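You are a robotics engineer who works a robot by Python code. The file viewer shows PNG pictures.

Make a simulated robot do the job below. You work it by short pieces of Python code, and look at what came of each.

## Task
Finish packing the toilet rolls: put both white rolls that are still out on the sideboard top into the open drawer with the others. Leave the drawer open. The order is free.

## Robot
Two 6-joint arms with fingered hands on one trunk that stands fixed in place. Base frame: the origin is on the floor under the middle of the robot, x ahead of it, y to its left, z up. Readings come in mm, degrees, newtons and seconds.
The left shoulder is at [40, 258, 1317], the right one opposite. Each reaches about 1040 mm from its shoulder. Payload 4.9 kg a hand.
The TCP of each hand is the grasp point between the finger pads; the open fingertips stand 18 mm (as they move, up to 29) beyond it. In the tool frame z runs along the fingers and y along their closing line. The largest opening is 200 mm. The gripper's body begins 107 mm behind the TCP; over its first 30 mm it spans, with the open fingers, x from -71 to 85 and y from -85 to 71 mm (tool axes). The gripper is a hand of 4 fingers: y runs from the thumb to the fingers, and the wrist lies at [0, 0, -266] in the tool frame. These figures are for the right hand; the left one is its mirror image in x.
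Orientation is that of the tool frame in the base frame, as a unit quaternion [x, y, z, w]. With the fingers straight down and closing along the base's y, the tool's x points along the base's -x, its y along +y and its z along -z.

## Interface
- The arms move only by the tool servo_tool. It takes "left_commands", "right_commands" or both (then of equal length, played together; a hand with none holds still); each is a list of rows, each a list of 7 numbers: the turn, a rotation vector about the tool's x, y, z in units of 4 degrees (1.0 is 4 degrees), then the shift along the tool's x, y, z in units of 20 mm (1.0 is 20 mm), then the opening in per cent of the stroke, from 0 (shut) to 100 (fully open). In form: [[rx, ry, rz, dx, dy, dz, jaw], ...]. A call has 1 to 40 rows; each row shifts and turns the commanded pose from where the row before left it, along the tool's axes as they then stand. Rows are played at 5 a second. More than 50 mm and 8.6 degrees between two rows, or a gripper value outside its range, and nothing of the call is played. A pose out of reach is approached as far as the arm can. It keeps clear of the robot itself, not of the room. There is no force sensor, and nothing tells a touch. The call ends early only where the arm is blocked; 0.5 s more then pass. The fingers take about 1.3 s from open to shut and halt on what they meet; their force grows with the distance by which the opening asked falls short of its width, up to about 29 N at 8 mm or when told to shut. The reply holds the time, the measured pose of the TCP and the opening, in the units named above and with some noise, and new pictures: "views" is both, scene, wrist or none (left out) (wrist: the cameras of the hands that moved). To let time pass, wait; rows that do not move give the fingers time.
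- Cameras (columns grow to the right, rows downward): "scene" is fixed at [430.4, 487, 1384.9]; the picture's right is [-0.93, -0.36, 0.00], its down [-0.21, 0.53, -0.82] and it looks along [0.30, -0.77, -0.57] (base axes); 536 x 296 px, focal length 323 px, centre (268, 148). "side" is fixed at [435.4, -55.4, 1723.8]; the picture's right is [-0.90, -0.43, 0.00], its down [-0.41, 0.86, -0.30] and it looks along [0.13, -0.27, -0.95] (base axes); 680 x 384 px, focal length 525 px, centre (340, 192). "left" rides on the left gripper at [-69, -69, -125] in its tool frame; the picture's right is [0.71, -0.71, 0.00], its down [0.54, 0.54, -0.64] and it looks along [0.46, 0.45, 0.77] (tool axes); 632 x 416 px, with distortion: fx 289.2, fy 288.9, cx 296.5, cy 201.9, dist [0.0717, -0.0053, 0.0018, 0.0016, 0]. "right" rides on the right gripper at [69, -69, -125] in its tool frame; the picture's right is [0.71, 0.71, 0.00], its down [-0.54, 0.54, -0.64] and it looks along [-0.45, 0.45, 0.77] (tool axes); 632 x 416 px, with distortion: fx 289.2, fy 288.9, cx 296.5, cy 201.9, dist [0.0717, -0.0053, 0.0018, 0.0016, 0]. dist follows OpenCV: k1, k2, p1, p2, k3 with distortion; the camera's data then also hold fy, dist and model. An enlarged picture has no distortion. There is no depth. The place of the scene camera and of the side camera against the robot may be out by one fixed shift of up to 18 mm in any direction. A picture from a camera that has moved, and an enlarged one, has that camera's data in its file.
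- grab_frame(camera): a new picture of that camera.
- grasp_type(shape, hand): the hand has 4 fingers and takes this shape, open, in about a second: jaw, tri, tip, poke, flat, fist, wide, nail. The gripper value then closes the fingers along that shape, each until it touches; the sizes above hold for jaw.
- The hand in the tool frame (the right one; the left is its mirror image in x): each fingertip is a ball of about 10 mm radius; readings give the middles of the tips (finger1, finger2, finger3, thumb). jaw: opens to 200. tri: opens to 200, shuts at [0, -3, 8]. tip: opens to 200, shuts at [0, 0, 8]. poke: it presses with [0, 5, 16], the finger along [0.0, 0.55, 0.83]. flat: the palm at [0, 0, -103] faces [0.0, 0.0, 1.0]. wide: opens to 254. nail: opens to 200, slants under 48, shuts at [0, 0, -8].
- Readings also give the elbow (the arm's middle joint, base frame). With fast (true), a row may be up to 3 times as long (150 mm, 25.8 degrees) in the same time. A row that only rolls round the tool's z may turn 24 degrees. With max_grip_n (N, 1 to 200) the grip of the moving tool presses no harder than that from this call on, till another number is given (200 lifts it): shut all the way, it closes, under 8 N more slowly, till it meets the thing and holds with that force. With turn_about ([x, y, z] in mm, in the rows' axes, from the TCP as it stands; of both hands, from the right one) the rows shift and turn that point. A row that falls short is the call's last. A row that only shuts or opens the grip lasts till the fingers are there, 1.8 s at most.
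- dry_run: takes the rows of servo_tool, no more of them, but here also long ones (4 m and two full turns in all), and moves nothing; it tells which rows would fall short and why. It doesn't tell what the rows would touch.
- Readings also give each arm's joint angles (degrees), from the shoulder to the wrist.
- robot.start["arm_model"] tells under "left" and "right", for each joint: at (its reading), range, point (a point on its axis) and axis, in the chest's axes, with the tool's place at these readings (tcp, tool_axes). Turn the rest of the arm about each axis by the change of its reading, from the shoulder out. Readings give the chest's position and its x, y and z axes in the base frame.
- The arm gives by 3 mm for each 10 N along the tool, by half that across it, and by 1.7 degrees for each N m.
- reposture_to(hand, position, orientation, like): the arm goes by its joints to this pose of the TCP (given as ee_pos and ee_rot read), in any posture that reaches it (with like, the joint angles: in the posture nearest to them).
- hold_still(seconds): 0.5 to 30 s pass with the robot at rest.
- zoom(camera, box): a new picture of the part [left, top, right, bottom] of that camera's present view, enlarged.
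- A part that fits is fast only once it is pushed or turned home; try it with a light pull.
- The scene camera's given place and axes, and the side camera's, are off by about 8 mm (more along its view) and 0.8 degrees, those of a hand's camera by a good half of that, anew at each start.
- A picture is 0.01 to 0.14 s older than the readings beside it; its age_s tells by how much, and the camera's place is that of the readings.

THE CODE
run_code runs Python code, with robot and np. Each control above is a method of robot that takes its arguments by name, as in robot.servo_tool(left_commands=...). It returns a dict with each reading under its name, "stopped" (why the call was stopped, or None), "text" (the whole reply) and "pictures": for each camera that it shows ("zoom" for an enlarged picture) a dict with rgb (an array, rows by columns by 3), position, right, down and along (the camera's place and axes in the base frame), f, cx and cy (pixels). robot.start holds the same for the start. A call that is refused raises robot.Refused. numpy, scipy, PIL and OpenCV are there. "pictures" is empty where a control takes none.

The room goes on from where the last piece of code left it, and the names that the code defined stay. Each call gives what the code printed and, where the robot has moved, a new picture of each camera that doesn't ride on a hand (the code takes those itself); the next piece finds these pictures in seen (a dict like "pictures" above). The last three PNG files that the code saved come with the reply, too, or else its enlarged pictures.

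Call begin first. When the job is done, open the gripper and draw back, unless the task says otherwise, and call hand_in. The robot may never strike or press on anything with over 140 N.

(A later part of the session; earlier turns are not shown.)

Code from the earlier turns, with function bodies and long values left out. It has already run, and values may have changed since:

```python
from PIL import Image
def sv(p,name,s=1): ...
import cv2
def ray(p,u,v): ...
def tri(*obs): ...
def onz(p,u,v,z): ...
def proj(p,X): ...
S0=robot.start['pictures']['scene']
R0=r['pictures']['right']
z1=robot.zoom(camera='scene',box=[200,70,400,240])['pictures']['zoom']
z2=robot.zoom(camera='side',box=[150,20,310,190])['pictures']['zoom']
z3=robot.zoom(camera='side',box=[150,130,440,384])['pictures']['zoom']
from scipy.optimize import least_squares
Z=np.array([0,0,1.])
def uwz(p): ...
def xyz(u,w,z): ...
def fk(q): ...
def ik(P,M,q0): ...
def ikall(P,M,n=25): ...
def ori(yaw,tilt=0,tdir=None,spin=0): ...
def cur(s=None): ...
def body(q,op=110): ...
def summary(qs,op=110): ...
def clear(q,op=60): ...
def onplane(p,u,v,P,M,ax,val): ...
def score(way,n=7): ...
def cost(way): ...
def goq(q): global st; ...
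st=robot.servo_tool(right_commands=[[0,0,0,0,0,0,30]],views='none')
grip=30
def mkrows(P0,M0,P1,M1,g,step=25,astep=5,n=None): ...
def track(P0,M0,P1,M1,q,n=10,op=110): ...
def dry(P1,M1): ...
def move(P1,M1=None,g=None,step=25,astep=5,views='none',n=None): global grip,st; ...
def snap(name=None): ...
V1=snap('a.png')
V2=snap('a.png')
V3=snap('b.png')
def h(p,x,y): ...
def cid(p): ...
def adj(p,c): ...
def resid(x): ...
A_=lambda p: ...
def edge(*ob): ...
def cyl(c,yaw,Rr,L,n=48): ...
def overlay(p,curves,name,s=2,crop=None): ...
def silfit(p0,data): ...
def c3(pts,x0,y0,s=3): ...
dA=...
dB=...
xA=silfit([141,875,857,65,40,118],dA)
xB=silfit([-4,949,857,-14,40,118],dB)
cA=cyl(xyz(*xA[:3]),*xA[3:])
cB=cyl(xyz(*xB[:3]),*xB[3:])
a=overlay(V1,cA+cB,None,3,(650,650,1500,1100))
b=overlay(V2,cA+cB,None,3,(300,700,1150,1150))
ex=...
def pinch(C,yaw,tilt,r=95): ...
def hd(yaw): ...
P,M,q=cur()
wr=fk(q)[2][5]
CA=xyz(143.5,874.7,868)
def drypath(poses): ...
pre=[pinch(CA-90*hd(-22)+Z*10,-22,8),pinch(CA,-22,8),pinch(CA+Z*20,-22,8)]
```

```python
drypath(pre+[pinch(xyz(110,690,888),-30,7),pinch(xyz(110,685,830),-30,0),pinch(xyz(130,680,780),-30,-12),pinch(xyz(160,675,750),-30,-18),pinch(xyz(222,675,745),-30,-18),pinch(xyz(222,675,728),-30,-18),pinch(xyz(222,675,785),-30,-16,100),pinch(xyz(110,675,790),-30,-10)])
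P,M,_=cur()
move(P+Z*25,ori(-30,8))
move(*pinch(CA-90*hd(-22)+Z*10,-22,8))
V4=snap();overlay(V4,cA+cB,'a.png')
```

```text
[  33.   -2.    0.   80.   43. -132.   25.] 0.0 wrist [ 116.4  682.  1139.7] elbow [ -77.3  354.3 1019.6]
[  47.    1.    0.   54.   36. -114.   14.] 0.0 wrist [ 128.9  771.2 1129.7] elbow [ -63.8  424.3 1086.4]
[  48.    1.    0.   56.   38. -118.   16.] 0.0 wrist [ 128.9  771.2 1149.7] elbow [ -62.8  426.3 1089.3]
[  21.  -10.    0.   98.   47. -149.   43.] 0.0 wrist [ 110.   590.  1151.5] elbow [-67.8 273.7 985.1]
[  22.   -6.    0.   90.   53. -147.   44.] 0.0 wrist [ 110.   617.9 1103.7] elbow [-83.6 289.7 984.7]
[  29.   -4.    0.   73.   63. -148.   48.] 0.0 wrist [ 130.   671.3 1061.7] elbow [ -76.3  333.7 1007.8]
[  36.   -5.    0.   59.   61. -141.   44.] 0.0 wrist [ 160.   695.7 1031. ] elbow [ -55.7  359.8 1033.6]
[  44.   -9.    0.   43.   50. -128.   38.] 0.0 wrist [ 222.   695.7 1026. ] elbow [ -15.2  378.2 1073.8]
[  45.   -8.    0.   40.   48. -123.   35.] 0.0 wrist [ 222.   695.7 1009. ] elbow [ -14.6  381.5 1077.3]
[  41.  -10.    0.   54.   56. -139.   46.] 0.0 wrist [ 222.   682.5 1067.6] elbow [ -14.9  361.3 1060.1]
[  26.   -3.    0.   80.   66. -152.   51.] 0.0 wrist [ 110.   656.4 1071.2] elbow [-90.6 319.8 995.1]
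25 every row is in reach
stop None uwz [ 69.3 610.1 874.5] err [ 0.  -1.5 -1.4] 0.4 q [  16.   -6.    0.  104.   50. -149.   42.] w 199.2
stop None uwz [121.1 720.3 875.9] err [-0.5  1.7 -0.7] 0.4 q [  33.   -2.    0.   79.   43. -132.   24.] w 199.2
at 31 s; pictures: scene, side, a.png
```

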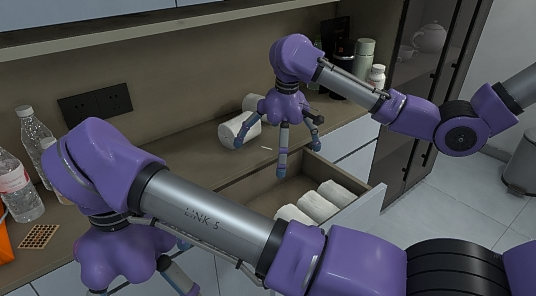

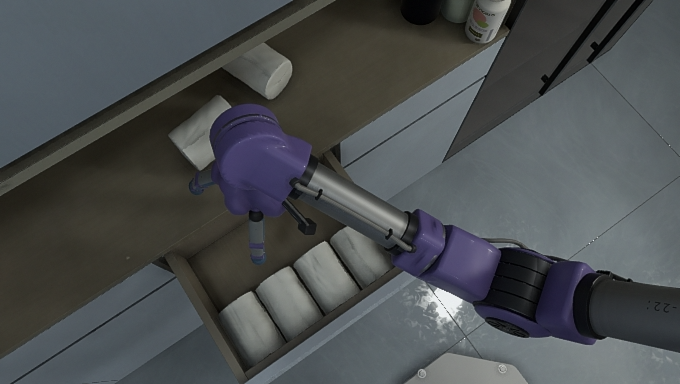

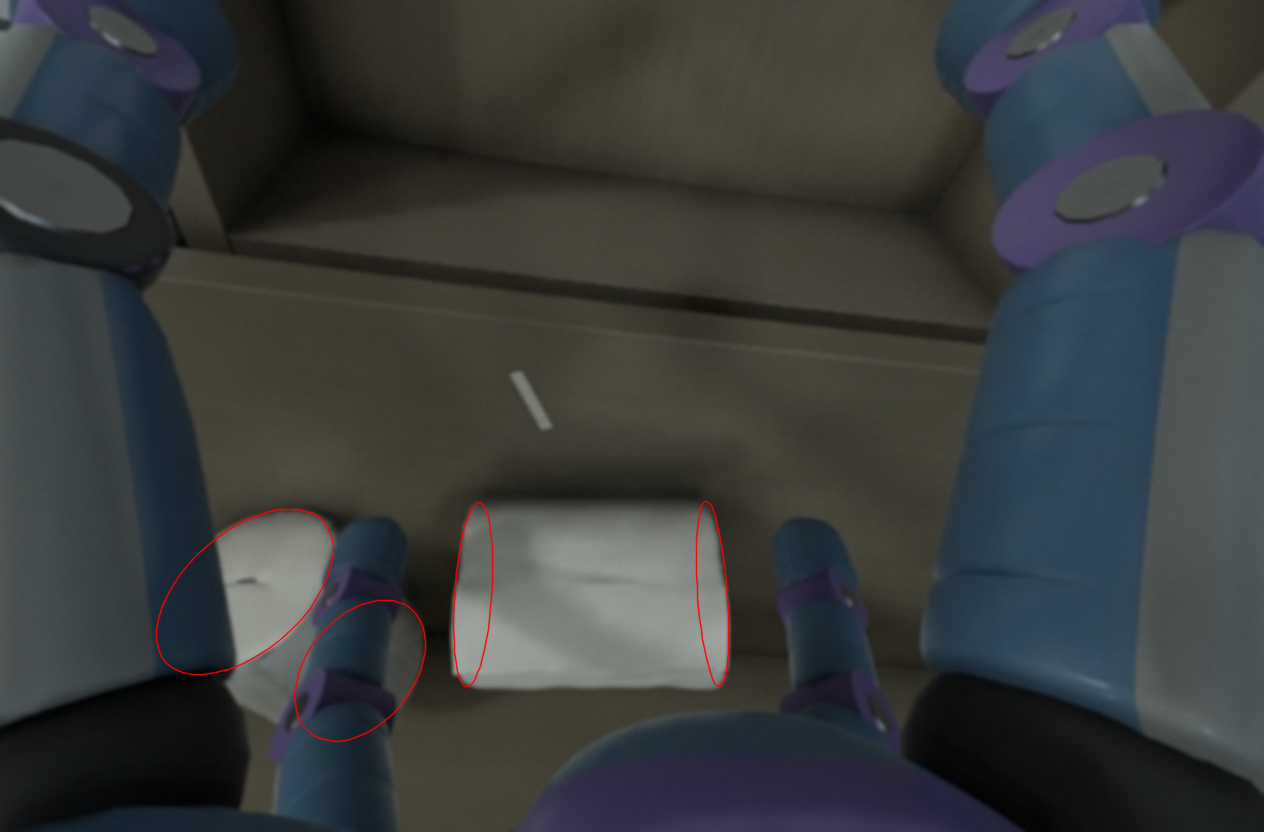

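```python
move(*pinch(CA-45*hd(-22)+Z*3,-22,8),step=12);p=snap('a.png')
move(*pinch(CA,-22,8),step=10);V5=snap();overlay(V5,cA+cB,'b.png')
z=robot.zoom(camera='scene',box=[190,60,350,190])['pictures']['zoom'];sv(z,'c.png',2)
```

```text
stop None uwz [128.4 760.4 871. ] err [ 0.6 -2.7  1.4] 0.3 q [  39.   -0.    0.   69.   40. -124.   20.] w 199.2
stop None uwz [133.2 809.2 866.5] err [-0.9  1.5 -0.1] 0.3 q [  47.    2.    0.   53.   36. -114.   14.] w 199.2
at 33 s; pictures: scene, side, a.png, b.png, c.png
```

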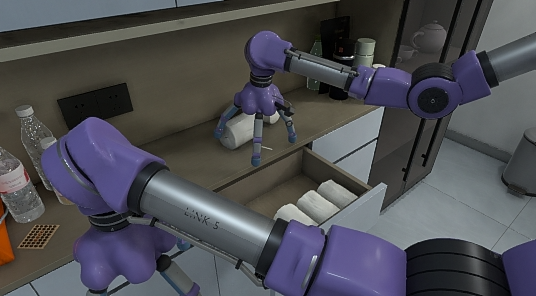

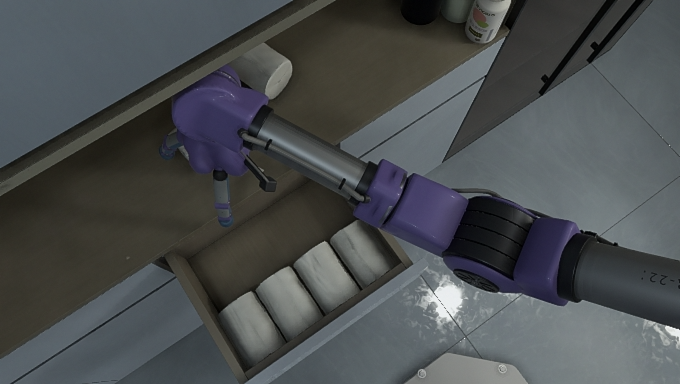

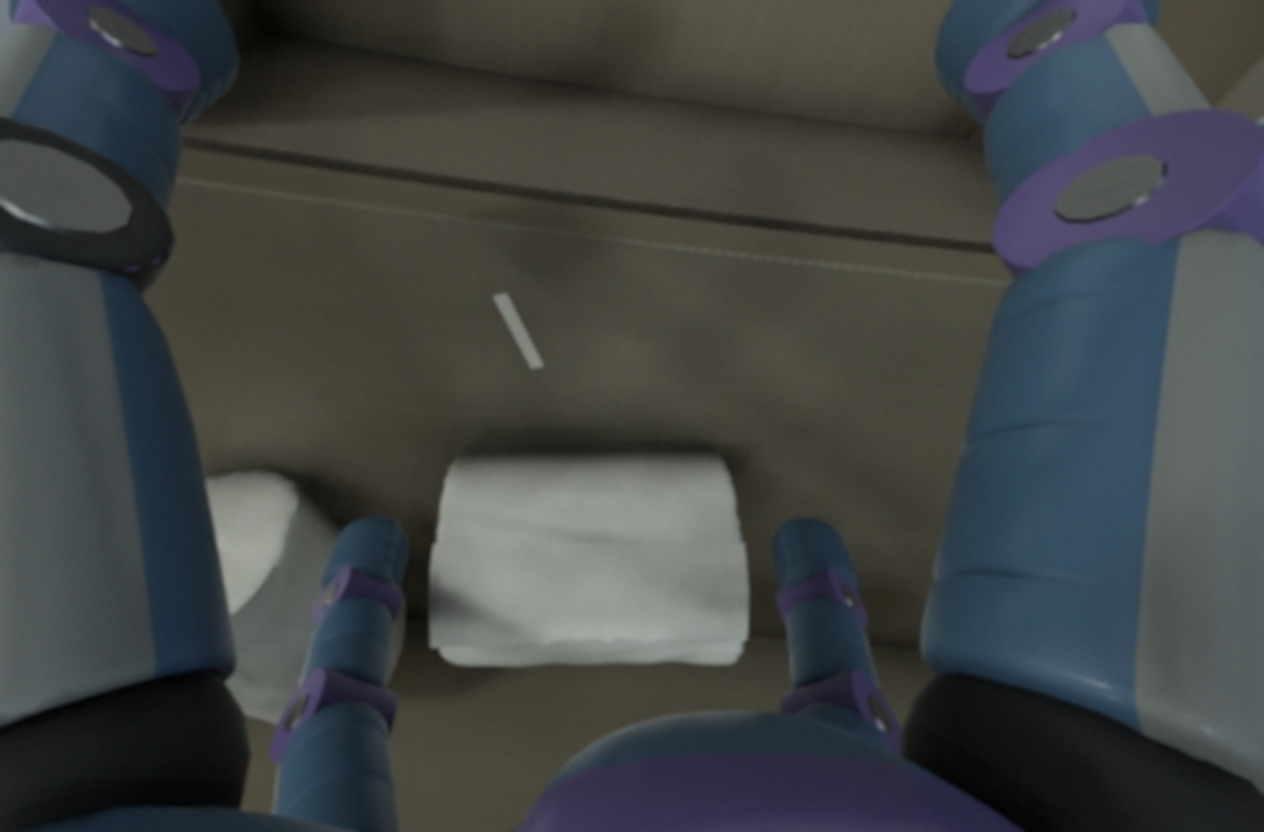

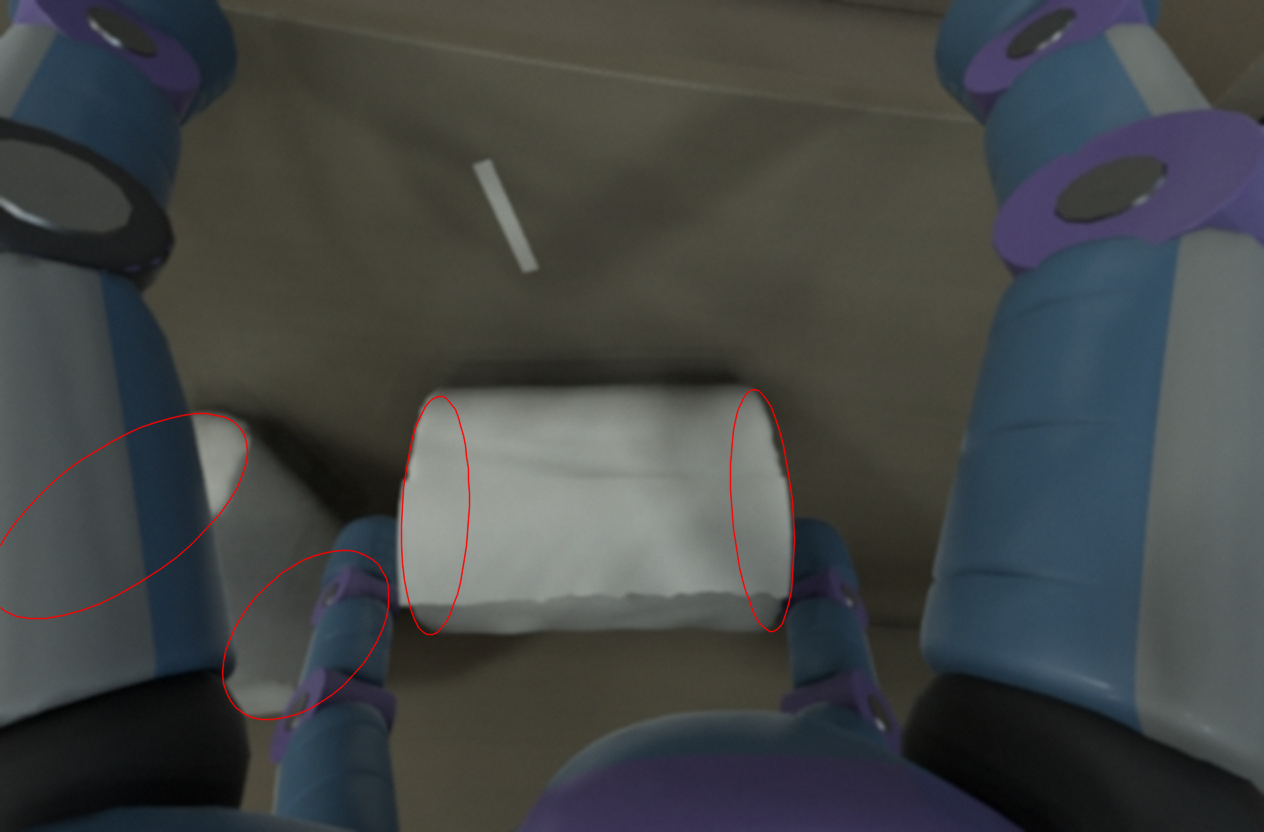

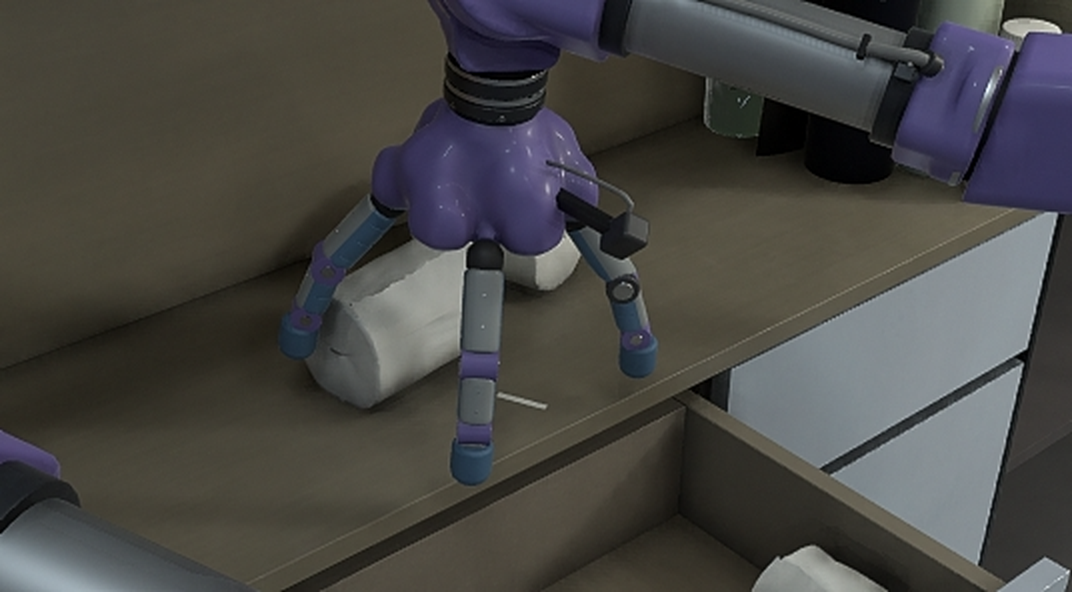

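```python
def setg(g,n=3,**kw):
    global st,grip
    grip=g
    st=robot.servo_tool(right_commands=[[0,0,0,0,0,0,float(g)]]*n,views='none',**kw)
    print(g,st['stopped'],st['right_grip_width'],st['right_fingertips'])
for g in (93,89,86,83,80): setg(g)
p=snap();overlay(p,cA,'b.png')
z=robot.zoom(camera='scene',box=[190,60,350,190])['pictures']['zoom'];sv(z,'c.png',2)
```

```text
93 None 186.4 [[102.0, -0.6, 8.0], [0.1, 103.3, 8.3], [-103.0, 0.2, 9.3], [0.1, -103.2, 8.1]]
89 None 177.7 [[98.3, -0.1, 8.6], [0.2, 99.2, 8.2], [-99.0, -0.9, 8.9], [0.5, -99.7, 8.5]]
86 None 171.8 [[95.7, 0.1, 7.6], [0.2, 95.5, 8.0], [-95.6, 0.1, 8.5], [-0.3, -95.9, 8.7]]
83 None 166.5 [[92.8, -0.9, 7.9], [-0.4, 95.2, 8.4], [-93.9, 1.0, 7.7], [0.3, -92.0, 7.8]]
80 None 162.1 [[90.7, -0.1, 7.8], [-0.7, 92.4, 7.8], [-93.1, 1.0, 6.9], [0.2, -89.8, 8.5]]
at 40 s; pictures: scene, side, b.png, c.png
```

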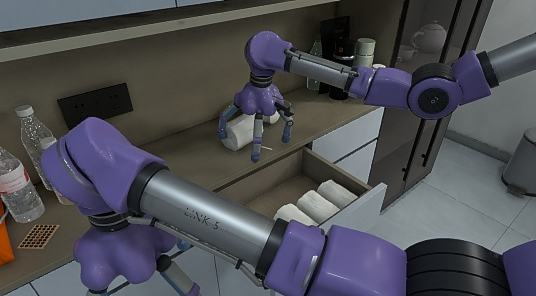

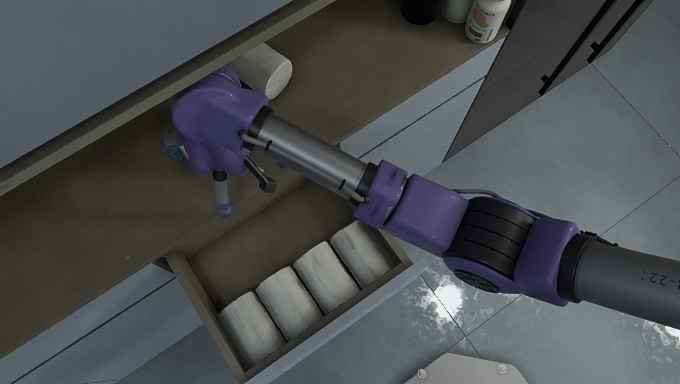

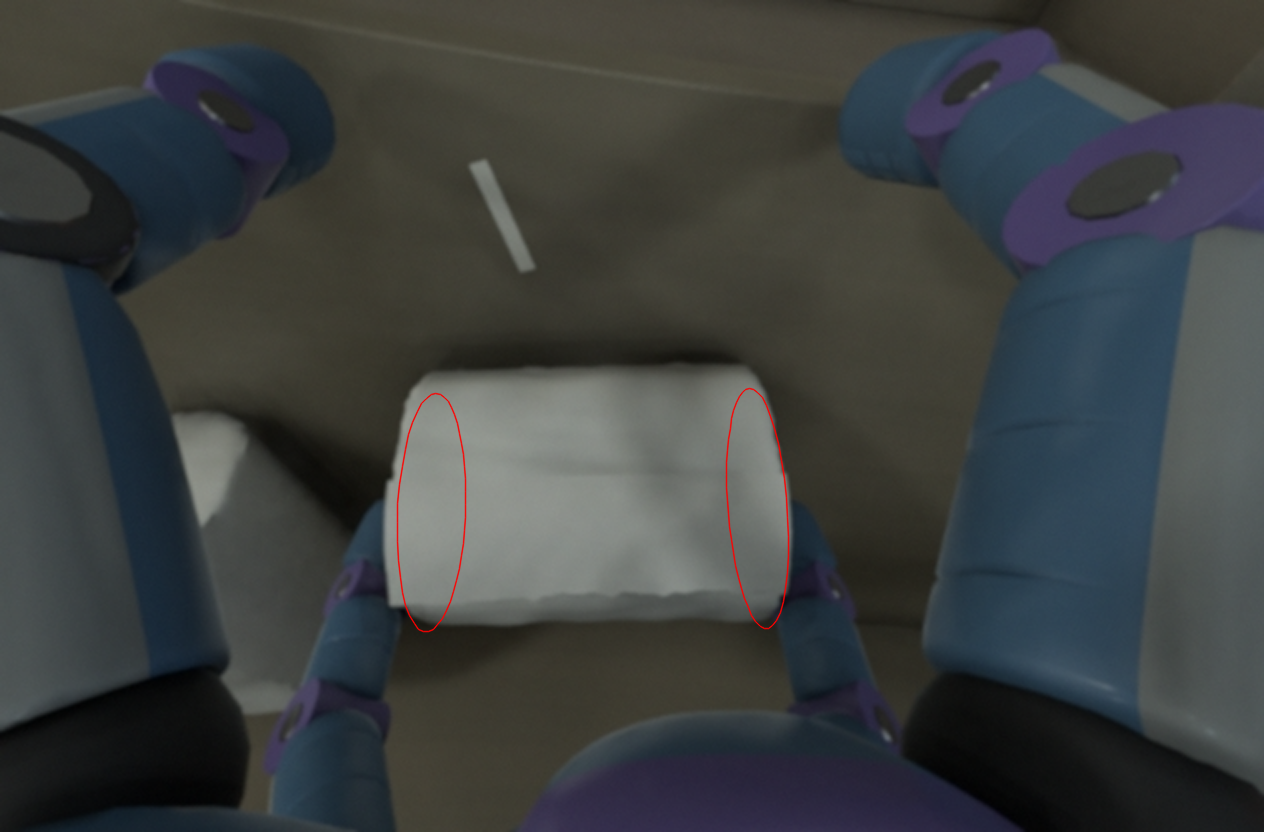

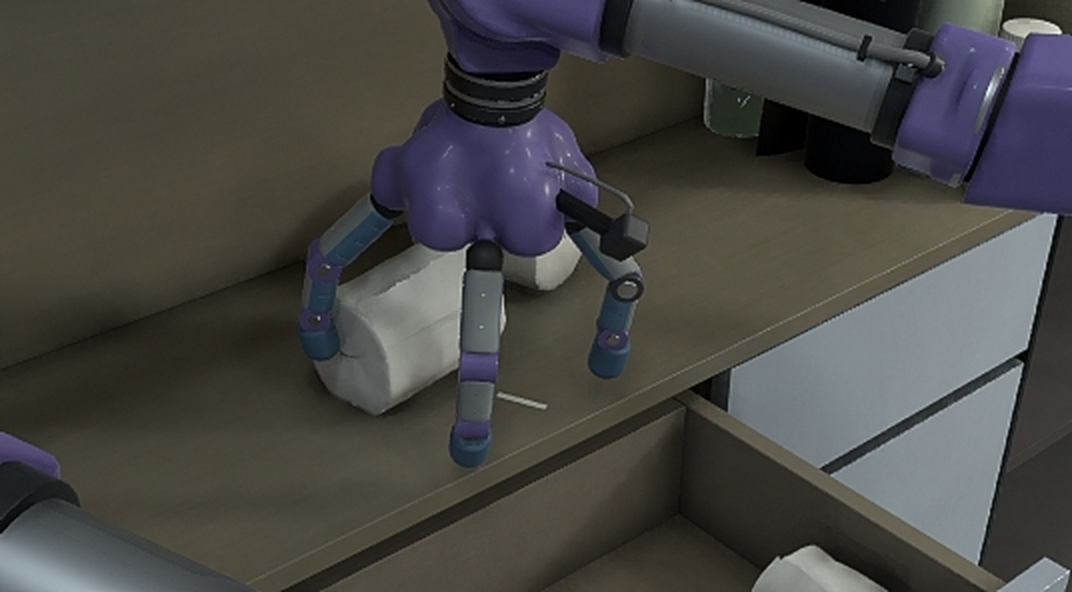

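```python
setg(77)
pa=snap()
P,M,_=cur();move(P+Z*12,step=4)
st=robot.hold_still(seconds=1.5);print(st['right_fingertips'])
pb=snap()
Image.fromarray(np.vstack([overlay(pa,[],None)[300:700],overlay(pb,[],None)[300:700]])).save('b.png')
z=robot.zoom(camera='scene',box=[190,60,350,190])['pictures']['zoom'];sv(z,'c.png',2)
```

```text
77 None 156.4 [[86.4, 0.2, 8.9], [-1.7, 91.1, 8.4], [-91.3, 0.4, 7.3], [-0.4, -85.6, 7.5]]
stop None uwz [134.7 808.8 877.6] err [ 1.  -0.1 -0.8] 0.1 q [  48.    2.    0.   54.   37. -116.   15.] w 154.3
[[86.4, 0.2, 8.9], [0.1, 87.3, 7.3], [-86.8, 0.0, 7.2], [-0.4, -85.6, 7.5]]
at 45 s; pictures: scene, side, b.png, c.png
```

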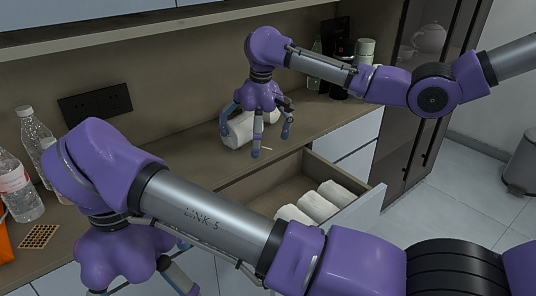

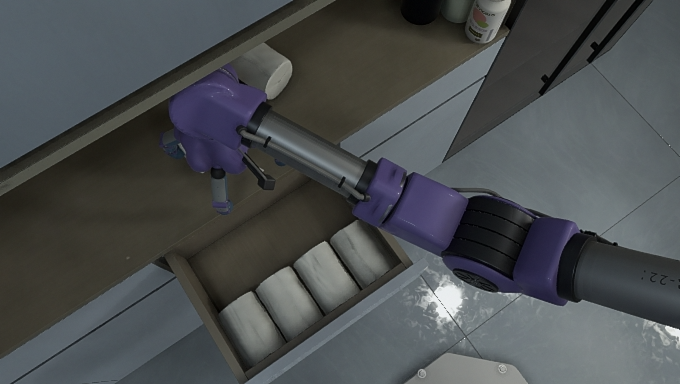

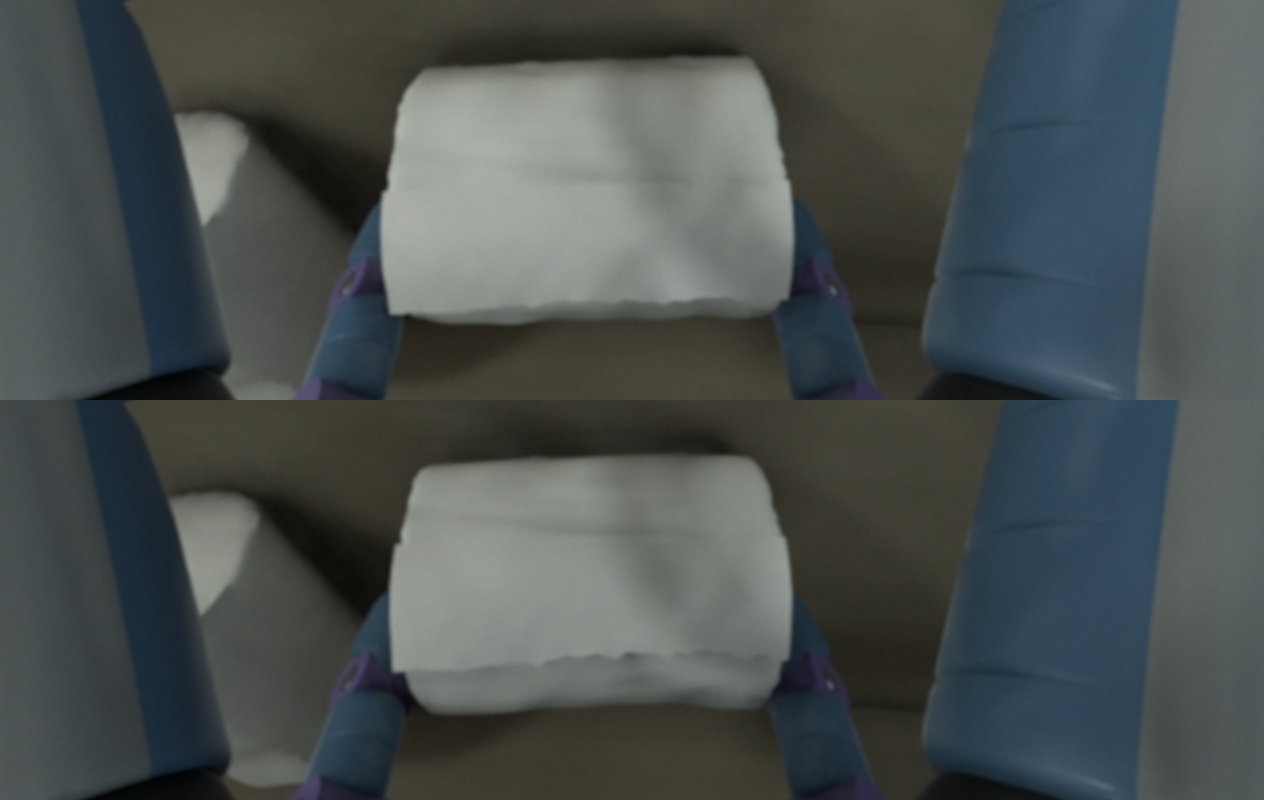

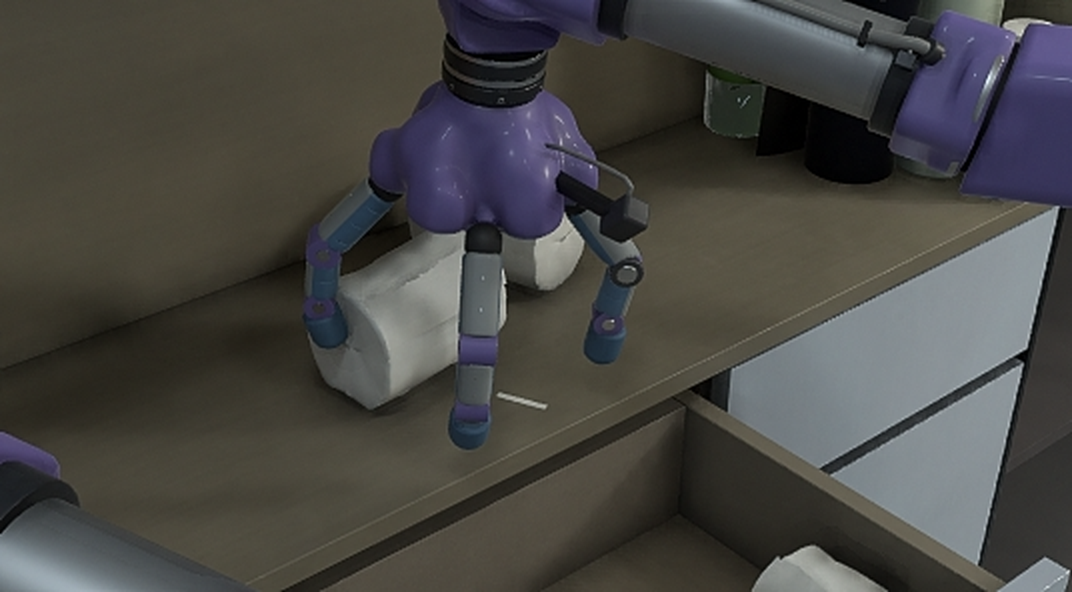

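```python
z=robot.zoom(camera='scene',box=[205,105,285,155])['pictures']['zoom'];sv(z,'c.png',2)
z=robot.zoom(camera='side',box=[150,100,270,190])['pictures']['zoom'];sv(z,'b.png',2)
z=robot.zoom(camera='right',box=[150,140,450,350])['pictures']['zoom'];sv(z,'a.png',2)
```

```text
at 45 s; pictures: c.png, b.png, a.png
```

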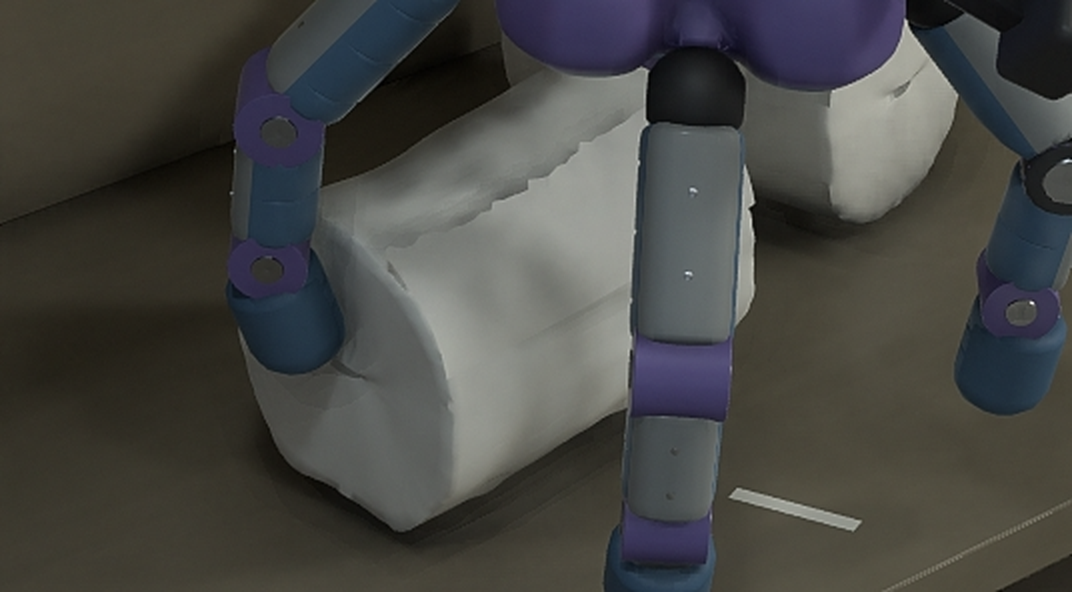

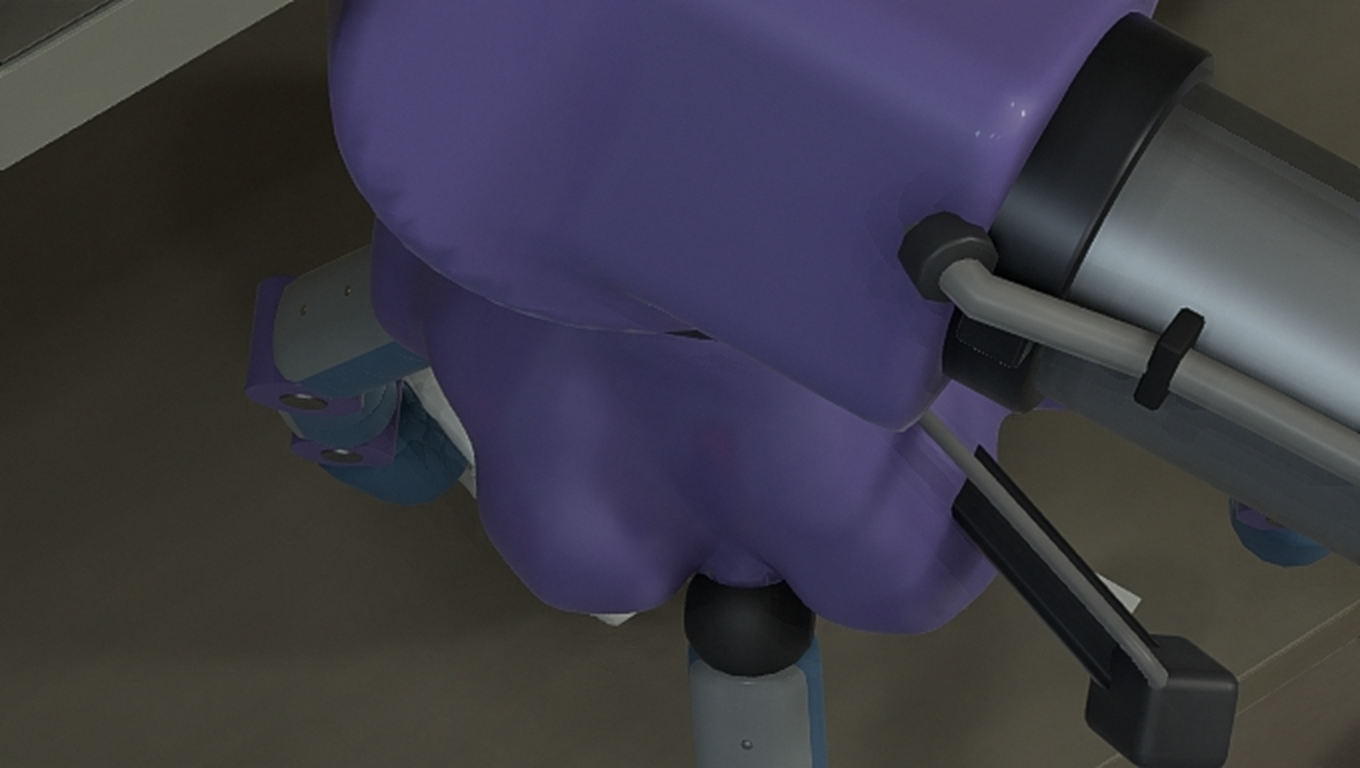

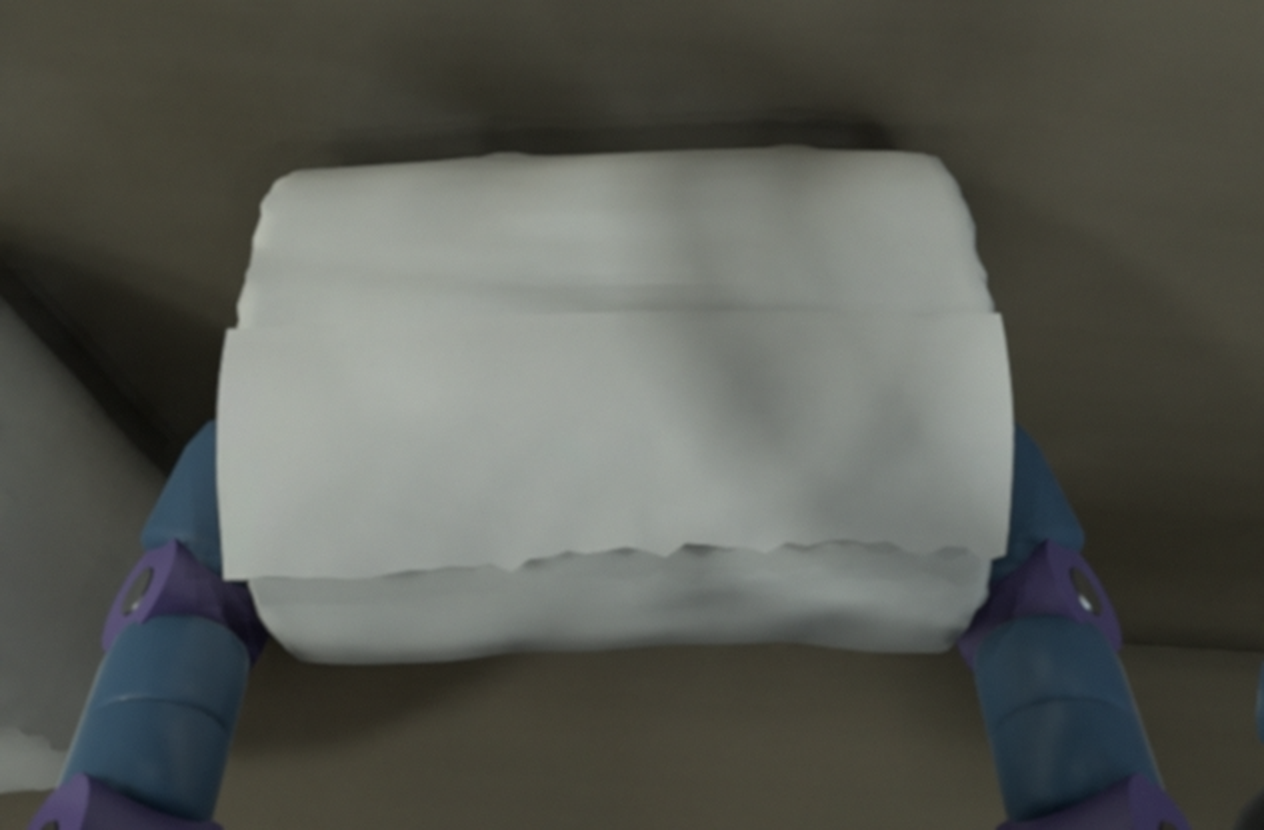

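```python
zc=robot.zoom(camera='scene',box=[205,105,285,155])['pictures']['zoom']
def onpl(p,u,v,P,n):
    o,d=ray(A_(p),u,v);return o+d*((P-o)@n)/(d@n)
axA=hd(68);PF=xyz(143.5,874.7,857)+axA*55
print('initial slit',uwz(onpl(z1,139,117,PF,axA)))
print('now slit',uwz(onpl(zc,175,186,PF,axA)))
for n,(u,v) in dict(c1=(403,530),c2=(290,465),c3=(452,500),c4=(445,370),c5=(390,260),c6=(243,330)).items(): print(n,uwz(onpl(zc,u/2,v/2,PF,axA)))
P,M,_=cur();tips=np.array(st['right_fingertips'])@M.T+P;print(uwz(tips));print(proj(A_(zc),tips)*2)
```

```text
initial slit [198.8 872.7 849.5]
now slit [196.4 856.  859.6]
c1 [194.1 839.7 817.9]
c2 [200.4 884.3 817.9]
c3 [191.3 819.5 836.8]
c4 [191.2 818.9 876.3]
c5 [193.7 836.9 900.9]
c6 [202.4 898.8 854.2]
[[187.2 741.8 860.4]
 [204.4 861.8 878.9]
 [ 82.4 878.5 878.9]
 [ 66.4 759.1 861.8]]
[[645.32 554.06]
 [305.67 308.99]
 [649.26 137.65]
 [978.46 350.34]]
at 45 s; pictures: 075_zoom.png
```

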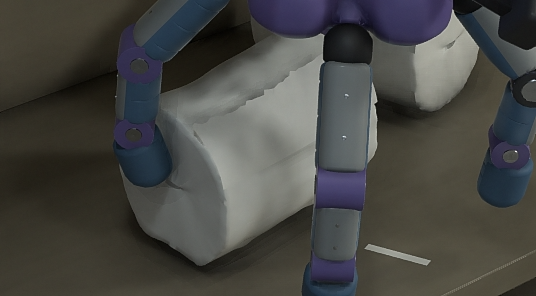

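```python
setg(74);setg(71)
pa=snap()
P,M,_=cur();move(P+Z*8,step=4);move(P+Z*8-hd(-22)*20,step=20);move(P+Z*8,step=20)
st=robot.hold_still(seconds=3);print(st['right_fingertips'])
pb=snap()
Image.fromarray(np.vstack([overlay(pa,[],None)[300:700],overlay(pb,[],None)[300:700]])).save('b.png')
zc=robot.zoom(camera='scene',box=[205,105,285,155])['pictures']['zoom'];sv(zc,'c.png',2)
```

```text
74 None 150.0 [[83.4, -0.4, 8.1], [0.3, 85.7, 7.9], [-86.0, -0.2, 8.4], [-0.4, -84.6, 7.8]]
71 None 145.3 [[79.7, -0.3, 9.0], [0.1, 84.5, 8.2], [-84.0, -0.3, 8.3], [-0.7, -80.7, 8.1]]
stop None uwz [133.7 808.6 887.3] err [-1.  -0.2  1.8] 0.1 q [  48.    2.    0.   55.   38. -118.   15.] w 143.1
stop None uwz [132.  789.7 884.8] err [ 0.1  0.7 -0.7] 0.1 q [  44.    1.    0.   61.   39. -121.   18.] w 142.4
stop None uwz [134.5 806.9 885.7] err [-0.2 -1.9  0.2] 0.2 q [  48.    2.    0.   55.   38. -118.   15.] w 142.1
[[79.7, -0.3, 9.0], [-0.4, 80.5, 8.3], [-80.6, -0.7, 8.2], [0.9, -81.3, 7.6]]
at 55 s; pictures: scene, side, b.png, c.png
```

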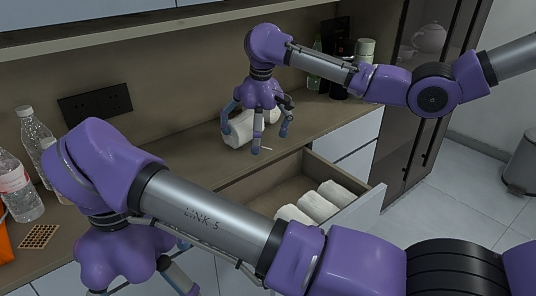

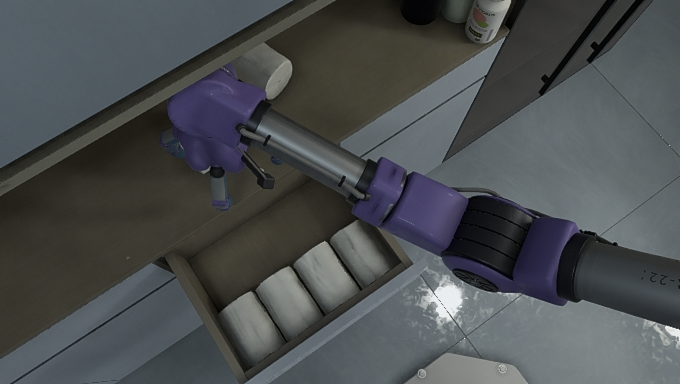

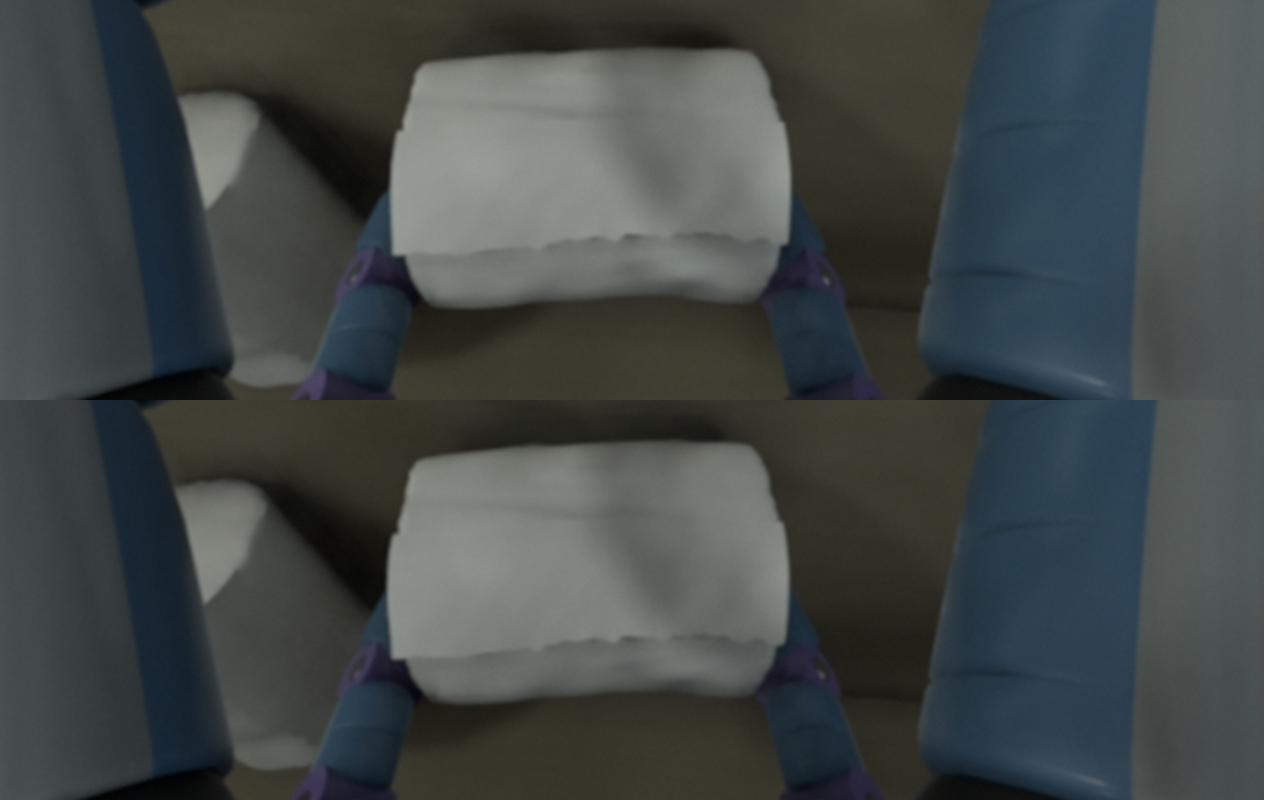

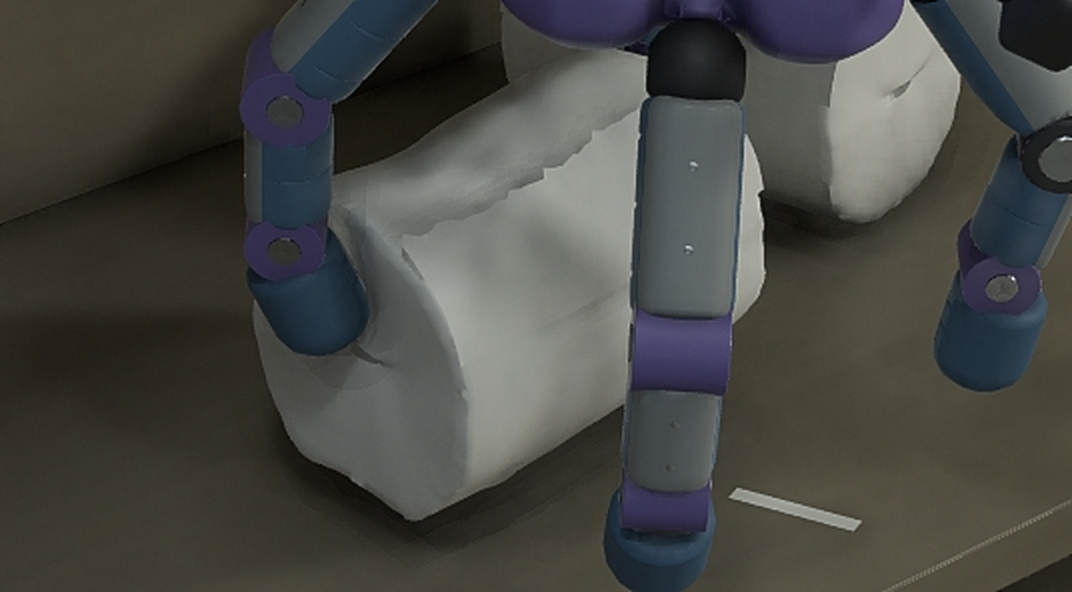

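```python
RP=80.5
def pp(u,w,z,tilt,yaw=-30): return pinch(xyz(u,w,z),yaw,tilt,RP)
def pnow():
    P,M,_=cur();t=np.array(st['right_fingertips'])@M.T+P;return uwz((t[1]+t[2])/2)
print(pnow())
drypath([pp(135,800,893,7,-26),pp(110,680,893,7),pp(110,672,835,0),pp(130,670,785,-12),pp(160,670,755,-21),pp(222,670,750,-21),pp(222,670,733,-21),pp(222,668,790,-17),pp(110,668,795,-10)])
move(*pp(140,858,893,8,-22),step=5)
move(*pp(125,790,893,7,-27),step=12,astep=2)
p=snap('a.png')
```

```text
[142.1 863.8 885.2]
[  38.   -2.    0.   73.   44. -133.   29.] 0.0 wrist [ 128.7  710.4 1157.7] elbow [ -66.1  381.1 1044. ]
[  22.  -10.    0.   99.   48. -151.   44.] 0.0 wrist [ 110.   590.2 1157.7] elbow [-66.3 275.7 986.4]
[  22.   -7.    0.   91.   54. -148.   45.] 0.0 wrist [ 110.   615.1 1108.7] elbow [-82.3 288.1 984.5]
[  29.   -4.    0.   73.   64. -149.   49.] 0.0 wrist [ 130.   671.3 1064.5] elbow [ -76.1  334.  1008.1]
[  39.   -4.    0.   53.   64. -142.   45.] 0.0 wrist [ 160.   715.  1030.9] elbow [ -53.4  378.  1048.4]
[  49.   -7.    0.   35.   52. -127.   37.] 0.0 wrist [ 222.   715.  1025.9] elbow [ -11.7  399.3 1097.3]
[  50.   -7.    0.   30.   49. -121.   33.] 0.0 wrist [ 222.   715.  1008.9] elbow [  -9.9  404.4 1104.5]
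[  43.   -9.    0.   51.   57. -139.   46.] 0.0 wrist [ 222.   693.6 1068.4] elbow [ -14.4  371.9 1069. ]
[  26.   -3.    0.   80.   67. -152.   51.] 0.0 wrist [ 110.   659.5 1074.4] elbow [-90.3 323.  996.9]
19 every row is in reach
stop None uwz [133.1 802.2 892.2] err [ 1.1  1.2 -0.8] 0.2 q [  47.    1.    0.   58.   39. -120.   17.] w 142.4
stop None uwz [120.6 733.  895.1] err [-1.4  0.4  1.1] 0.5 q [  36.   -1.    0.   77.   46. -135.   31.] w 142.5
at 59 s; pictures: scene, side, a.png
```

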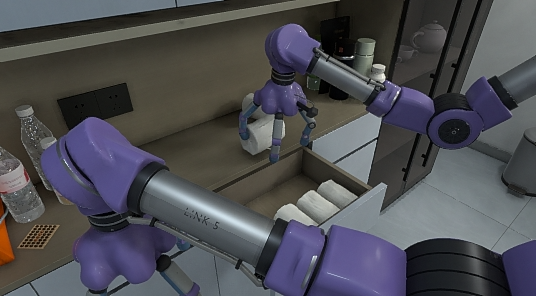

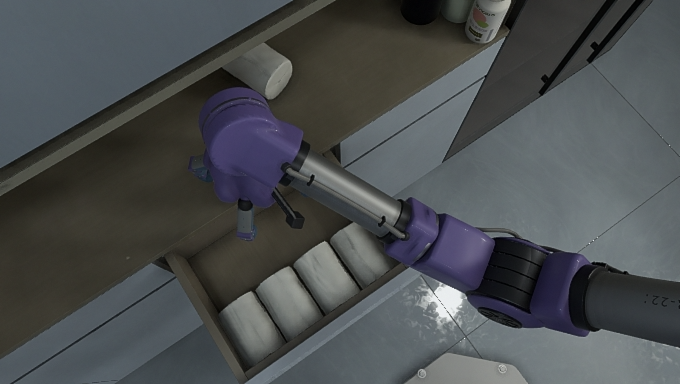

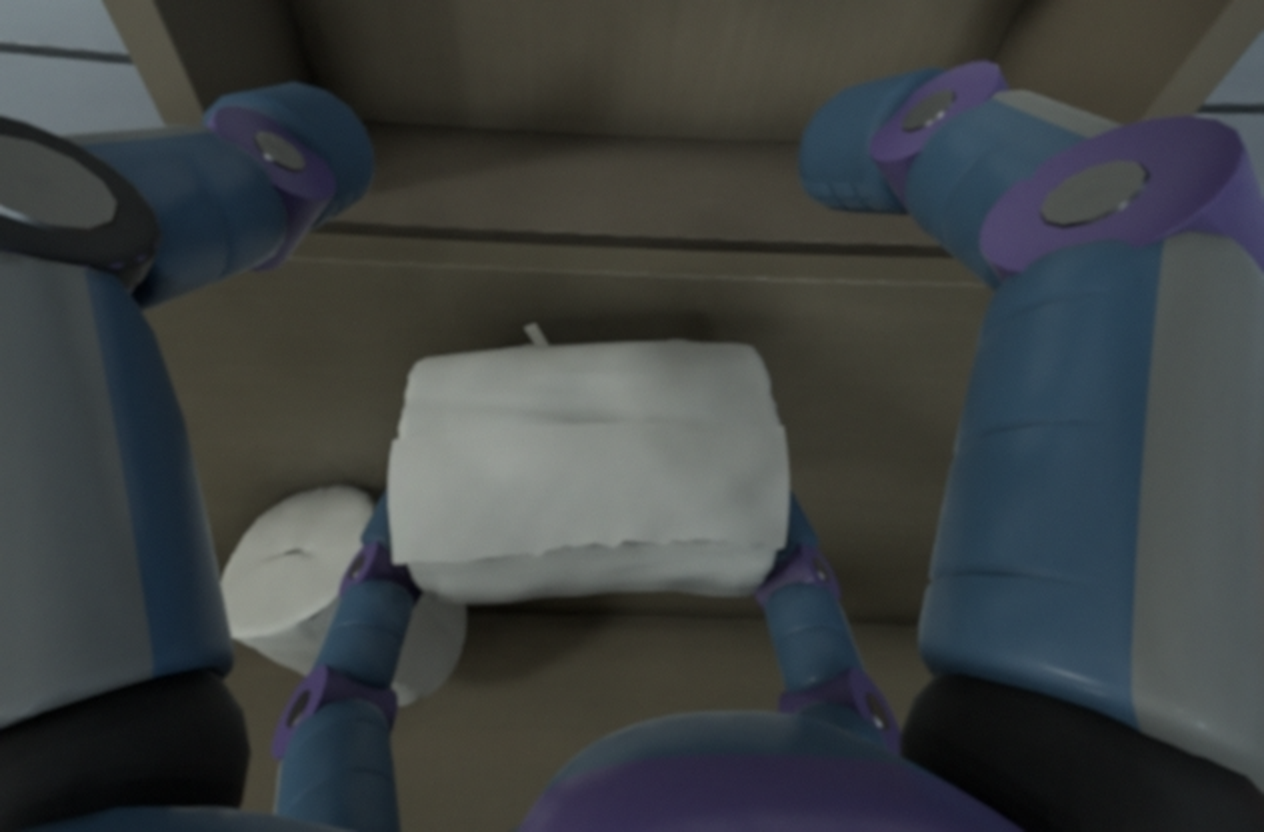

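```python
move(*pp(110,682,893,7),step=14,astep=2)
move(*pp(110,678,835,0),step=12,astep=2)
p=snap('a.png')
move(*pp(130,676,790,-12),step=10,astep=2.5)
p=snap('b.png');print(st['right_fingertips'])
zc=robot.zoom(camera='scene',box=[220,110,380,230])['pictures']['zoom'];sv(zc,'c.png',2)
```

```text
stop None uwz [112.6 624.  894.1] err [ 2.6 -0.5  0.1] 0.2 q [  22.  -10.    0.   98.   48. -150.   44.] w 142.1
stop None uwz [108.9 621.8 842.6] err [-1.1  0.8 -0.4] 0.4 q [  23.   -6.    0.   90.   54. -148.   45.] w 142.7
stop None uwz [129.7 620.  809.1] err [-0.3 -2.  -0.6] 0.2 q [  30.   -4.    0.   72.   65. -149.   49.] w 142.8
[[79.7, -0.3, 9.0], [-0.2, 80.9, 9.0], [-81.1, 0.0, 8.2], [0.9, -81.3, 7.6]]
at 65 s; pictures: scene, side, a.png, b.png, c.png
```

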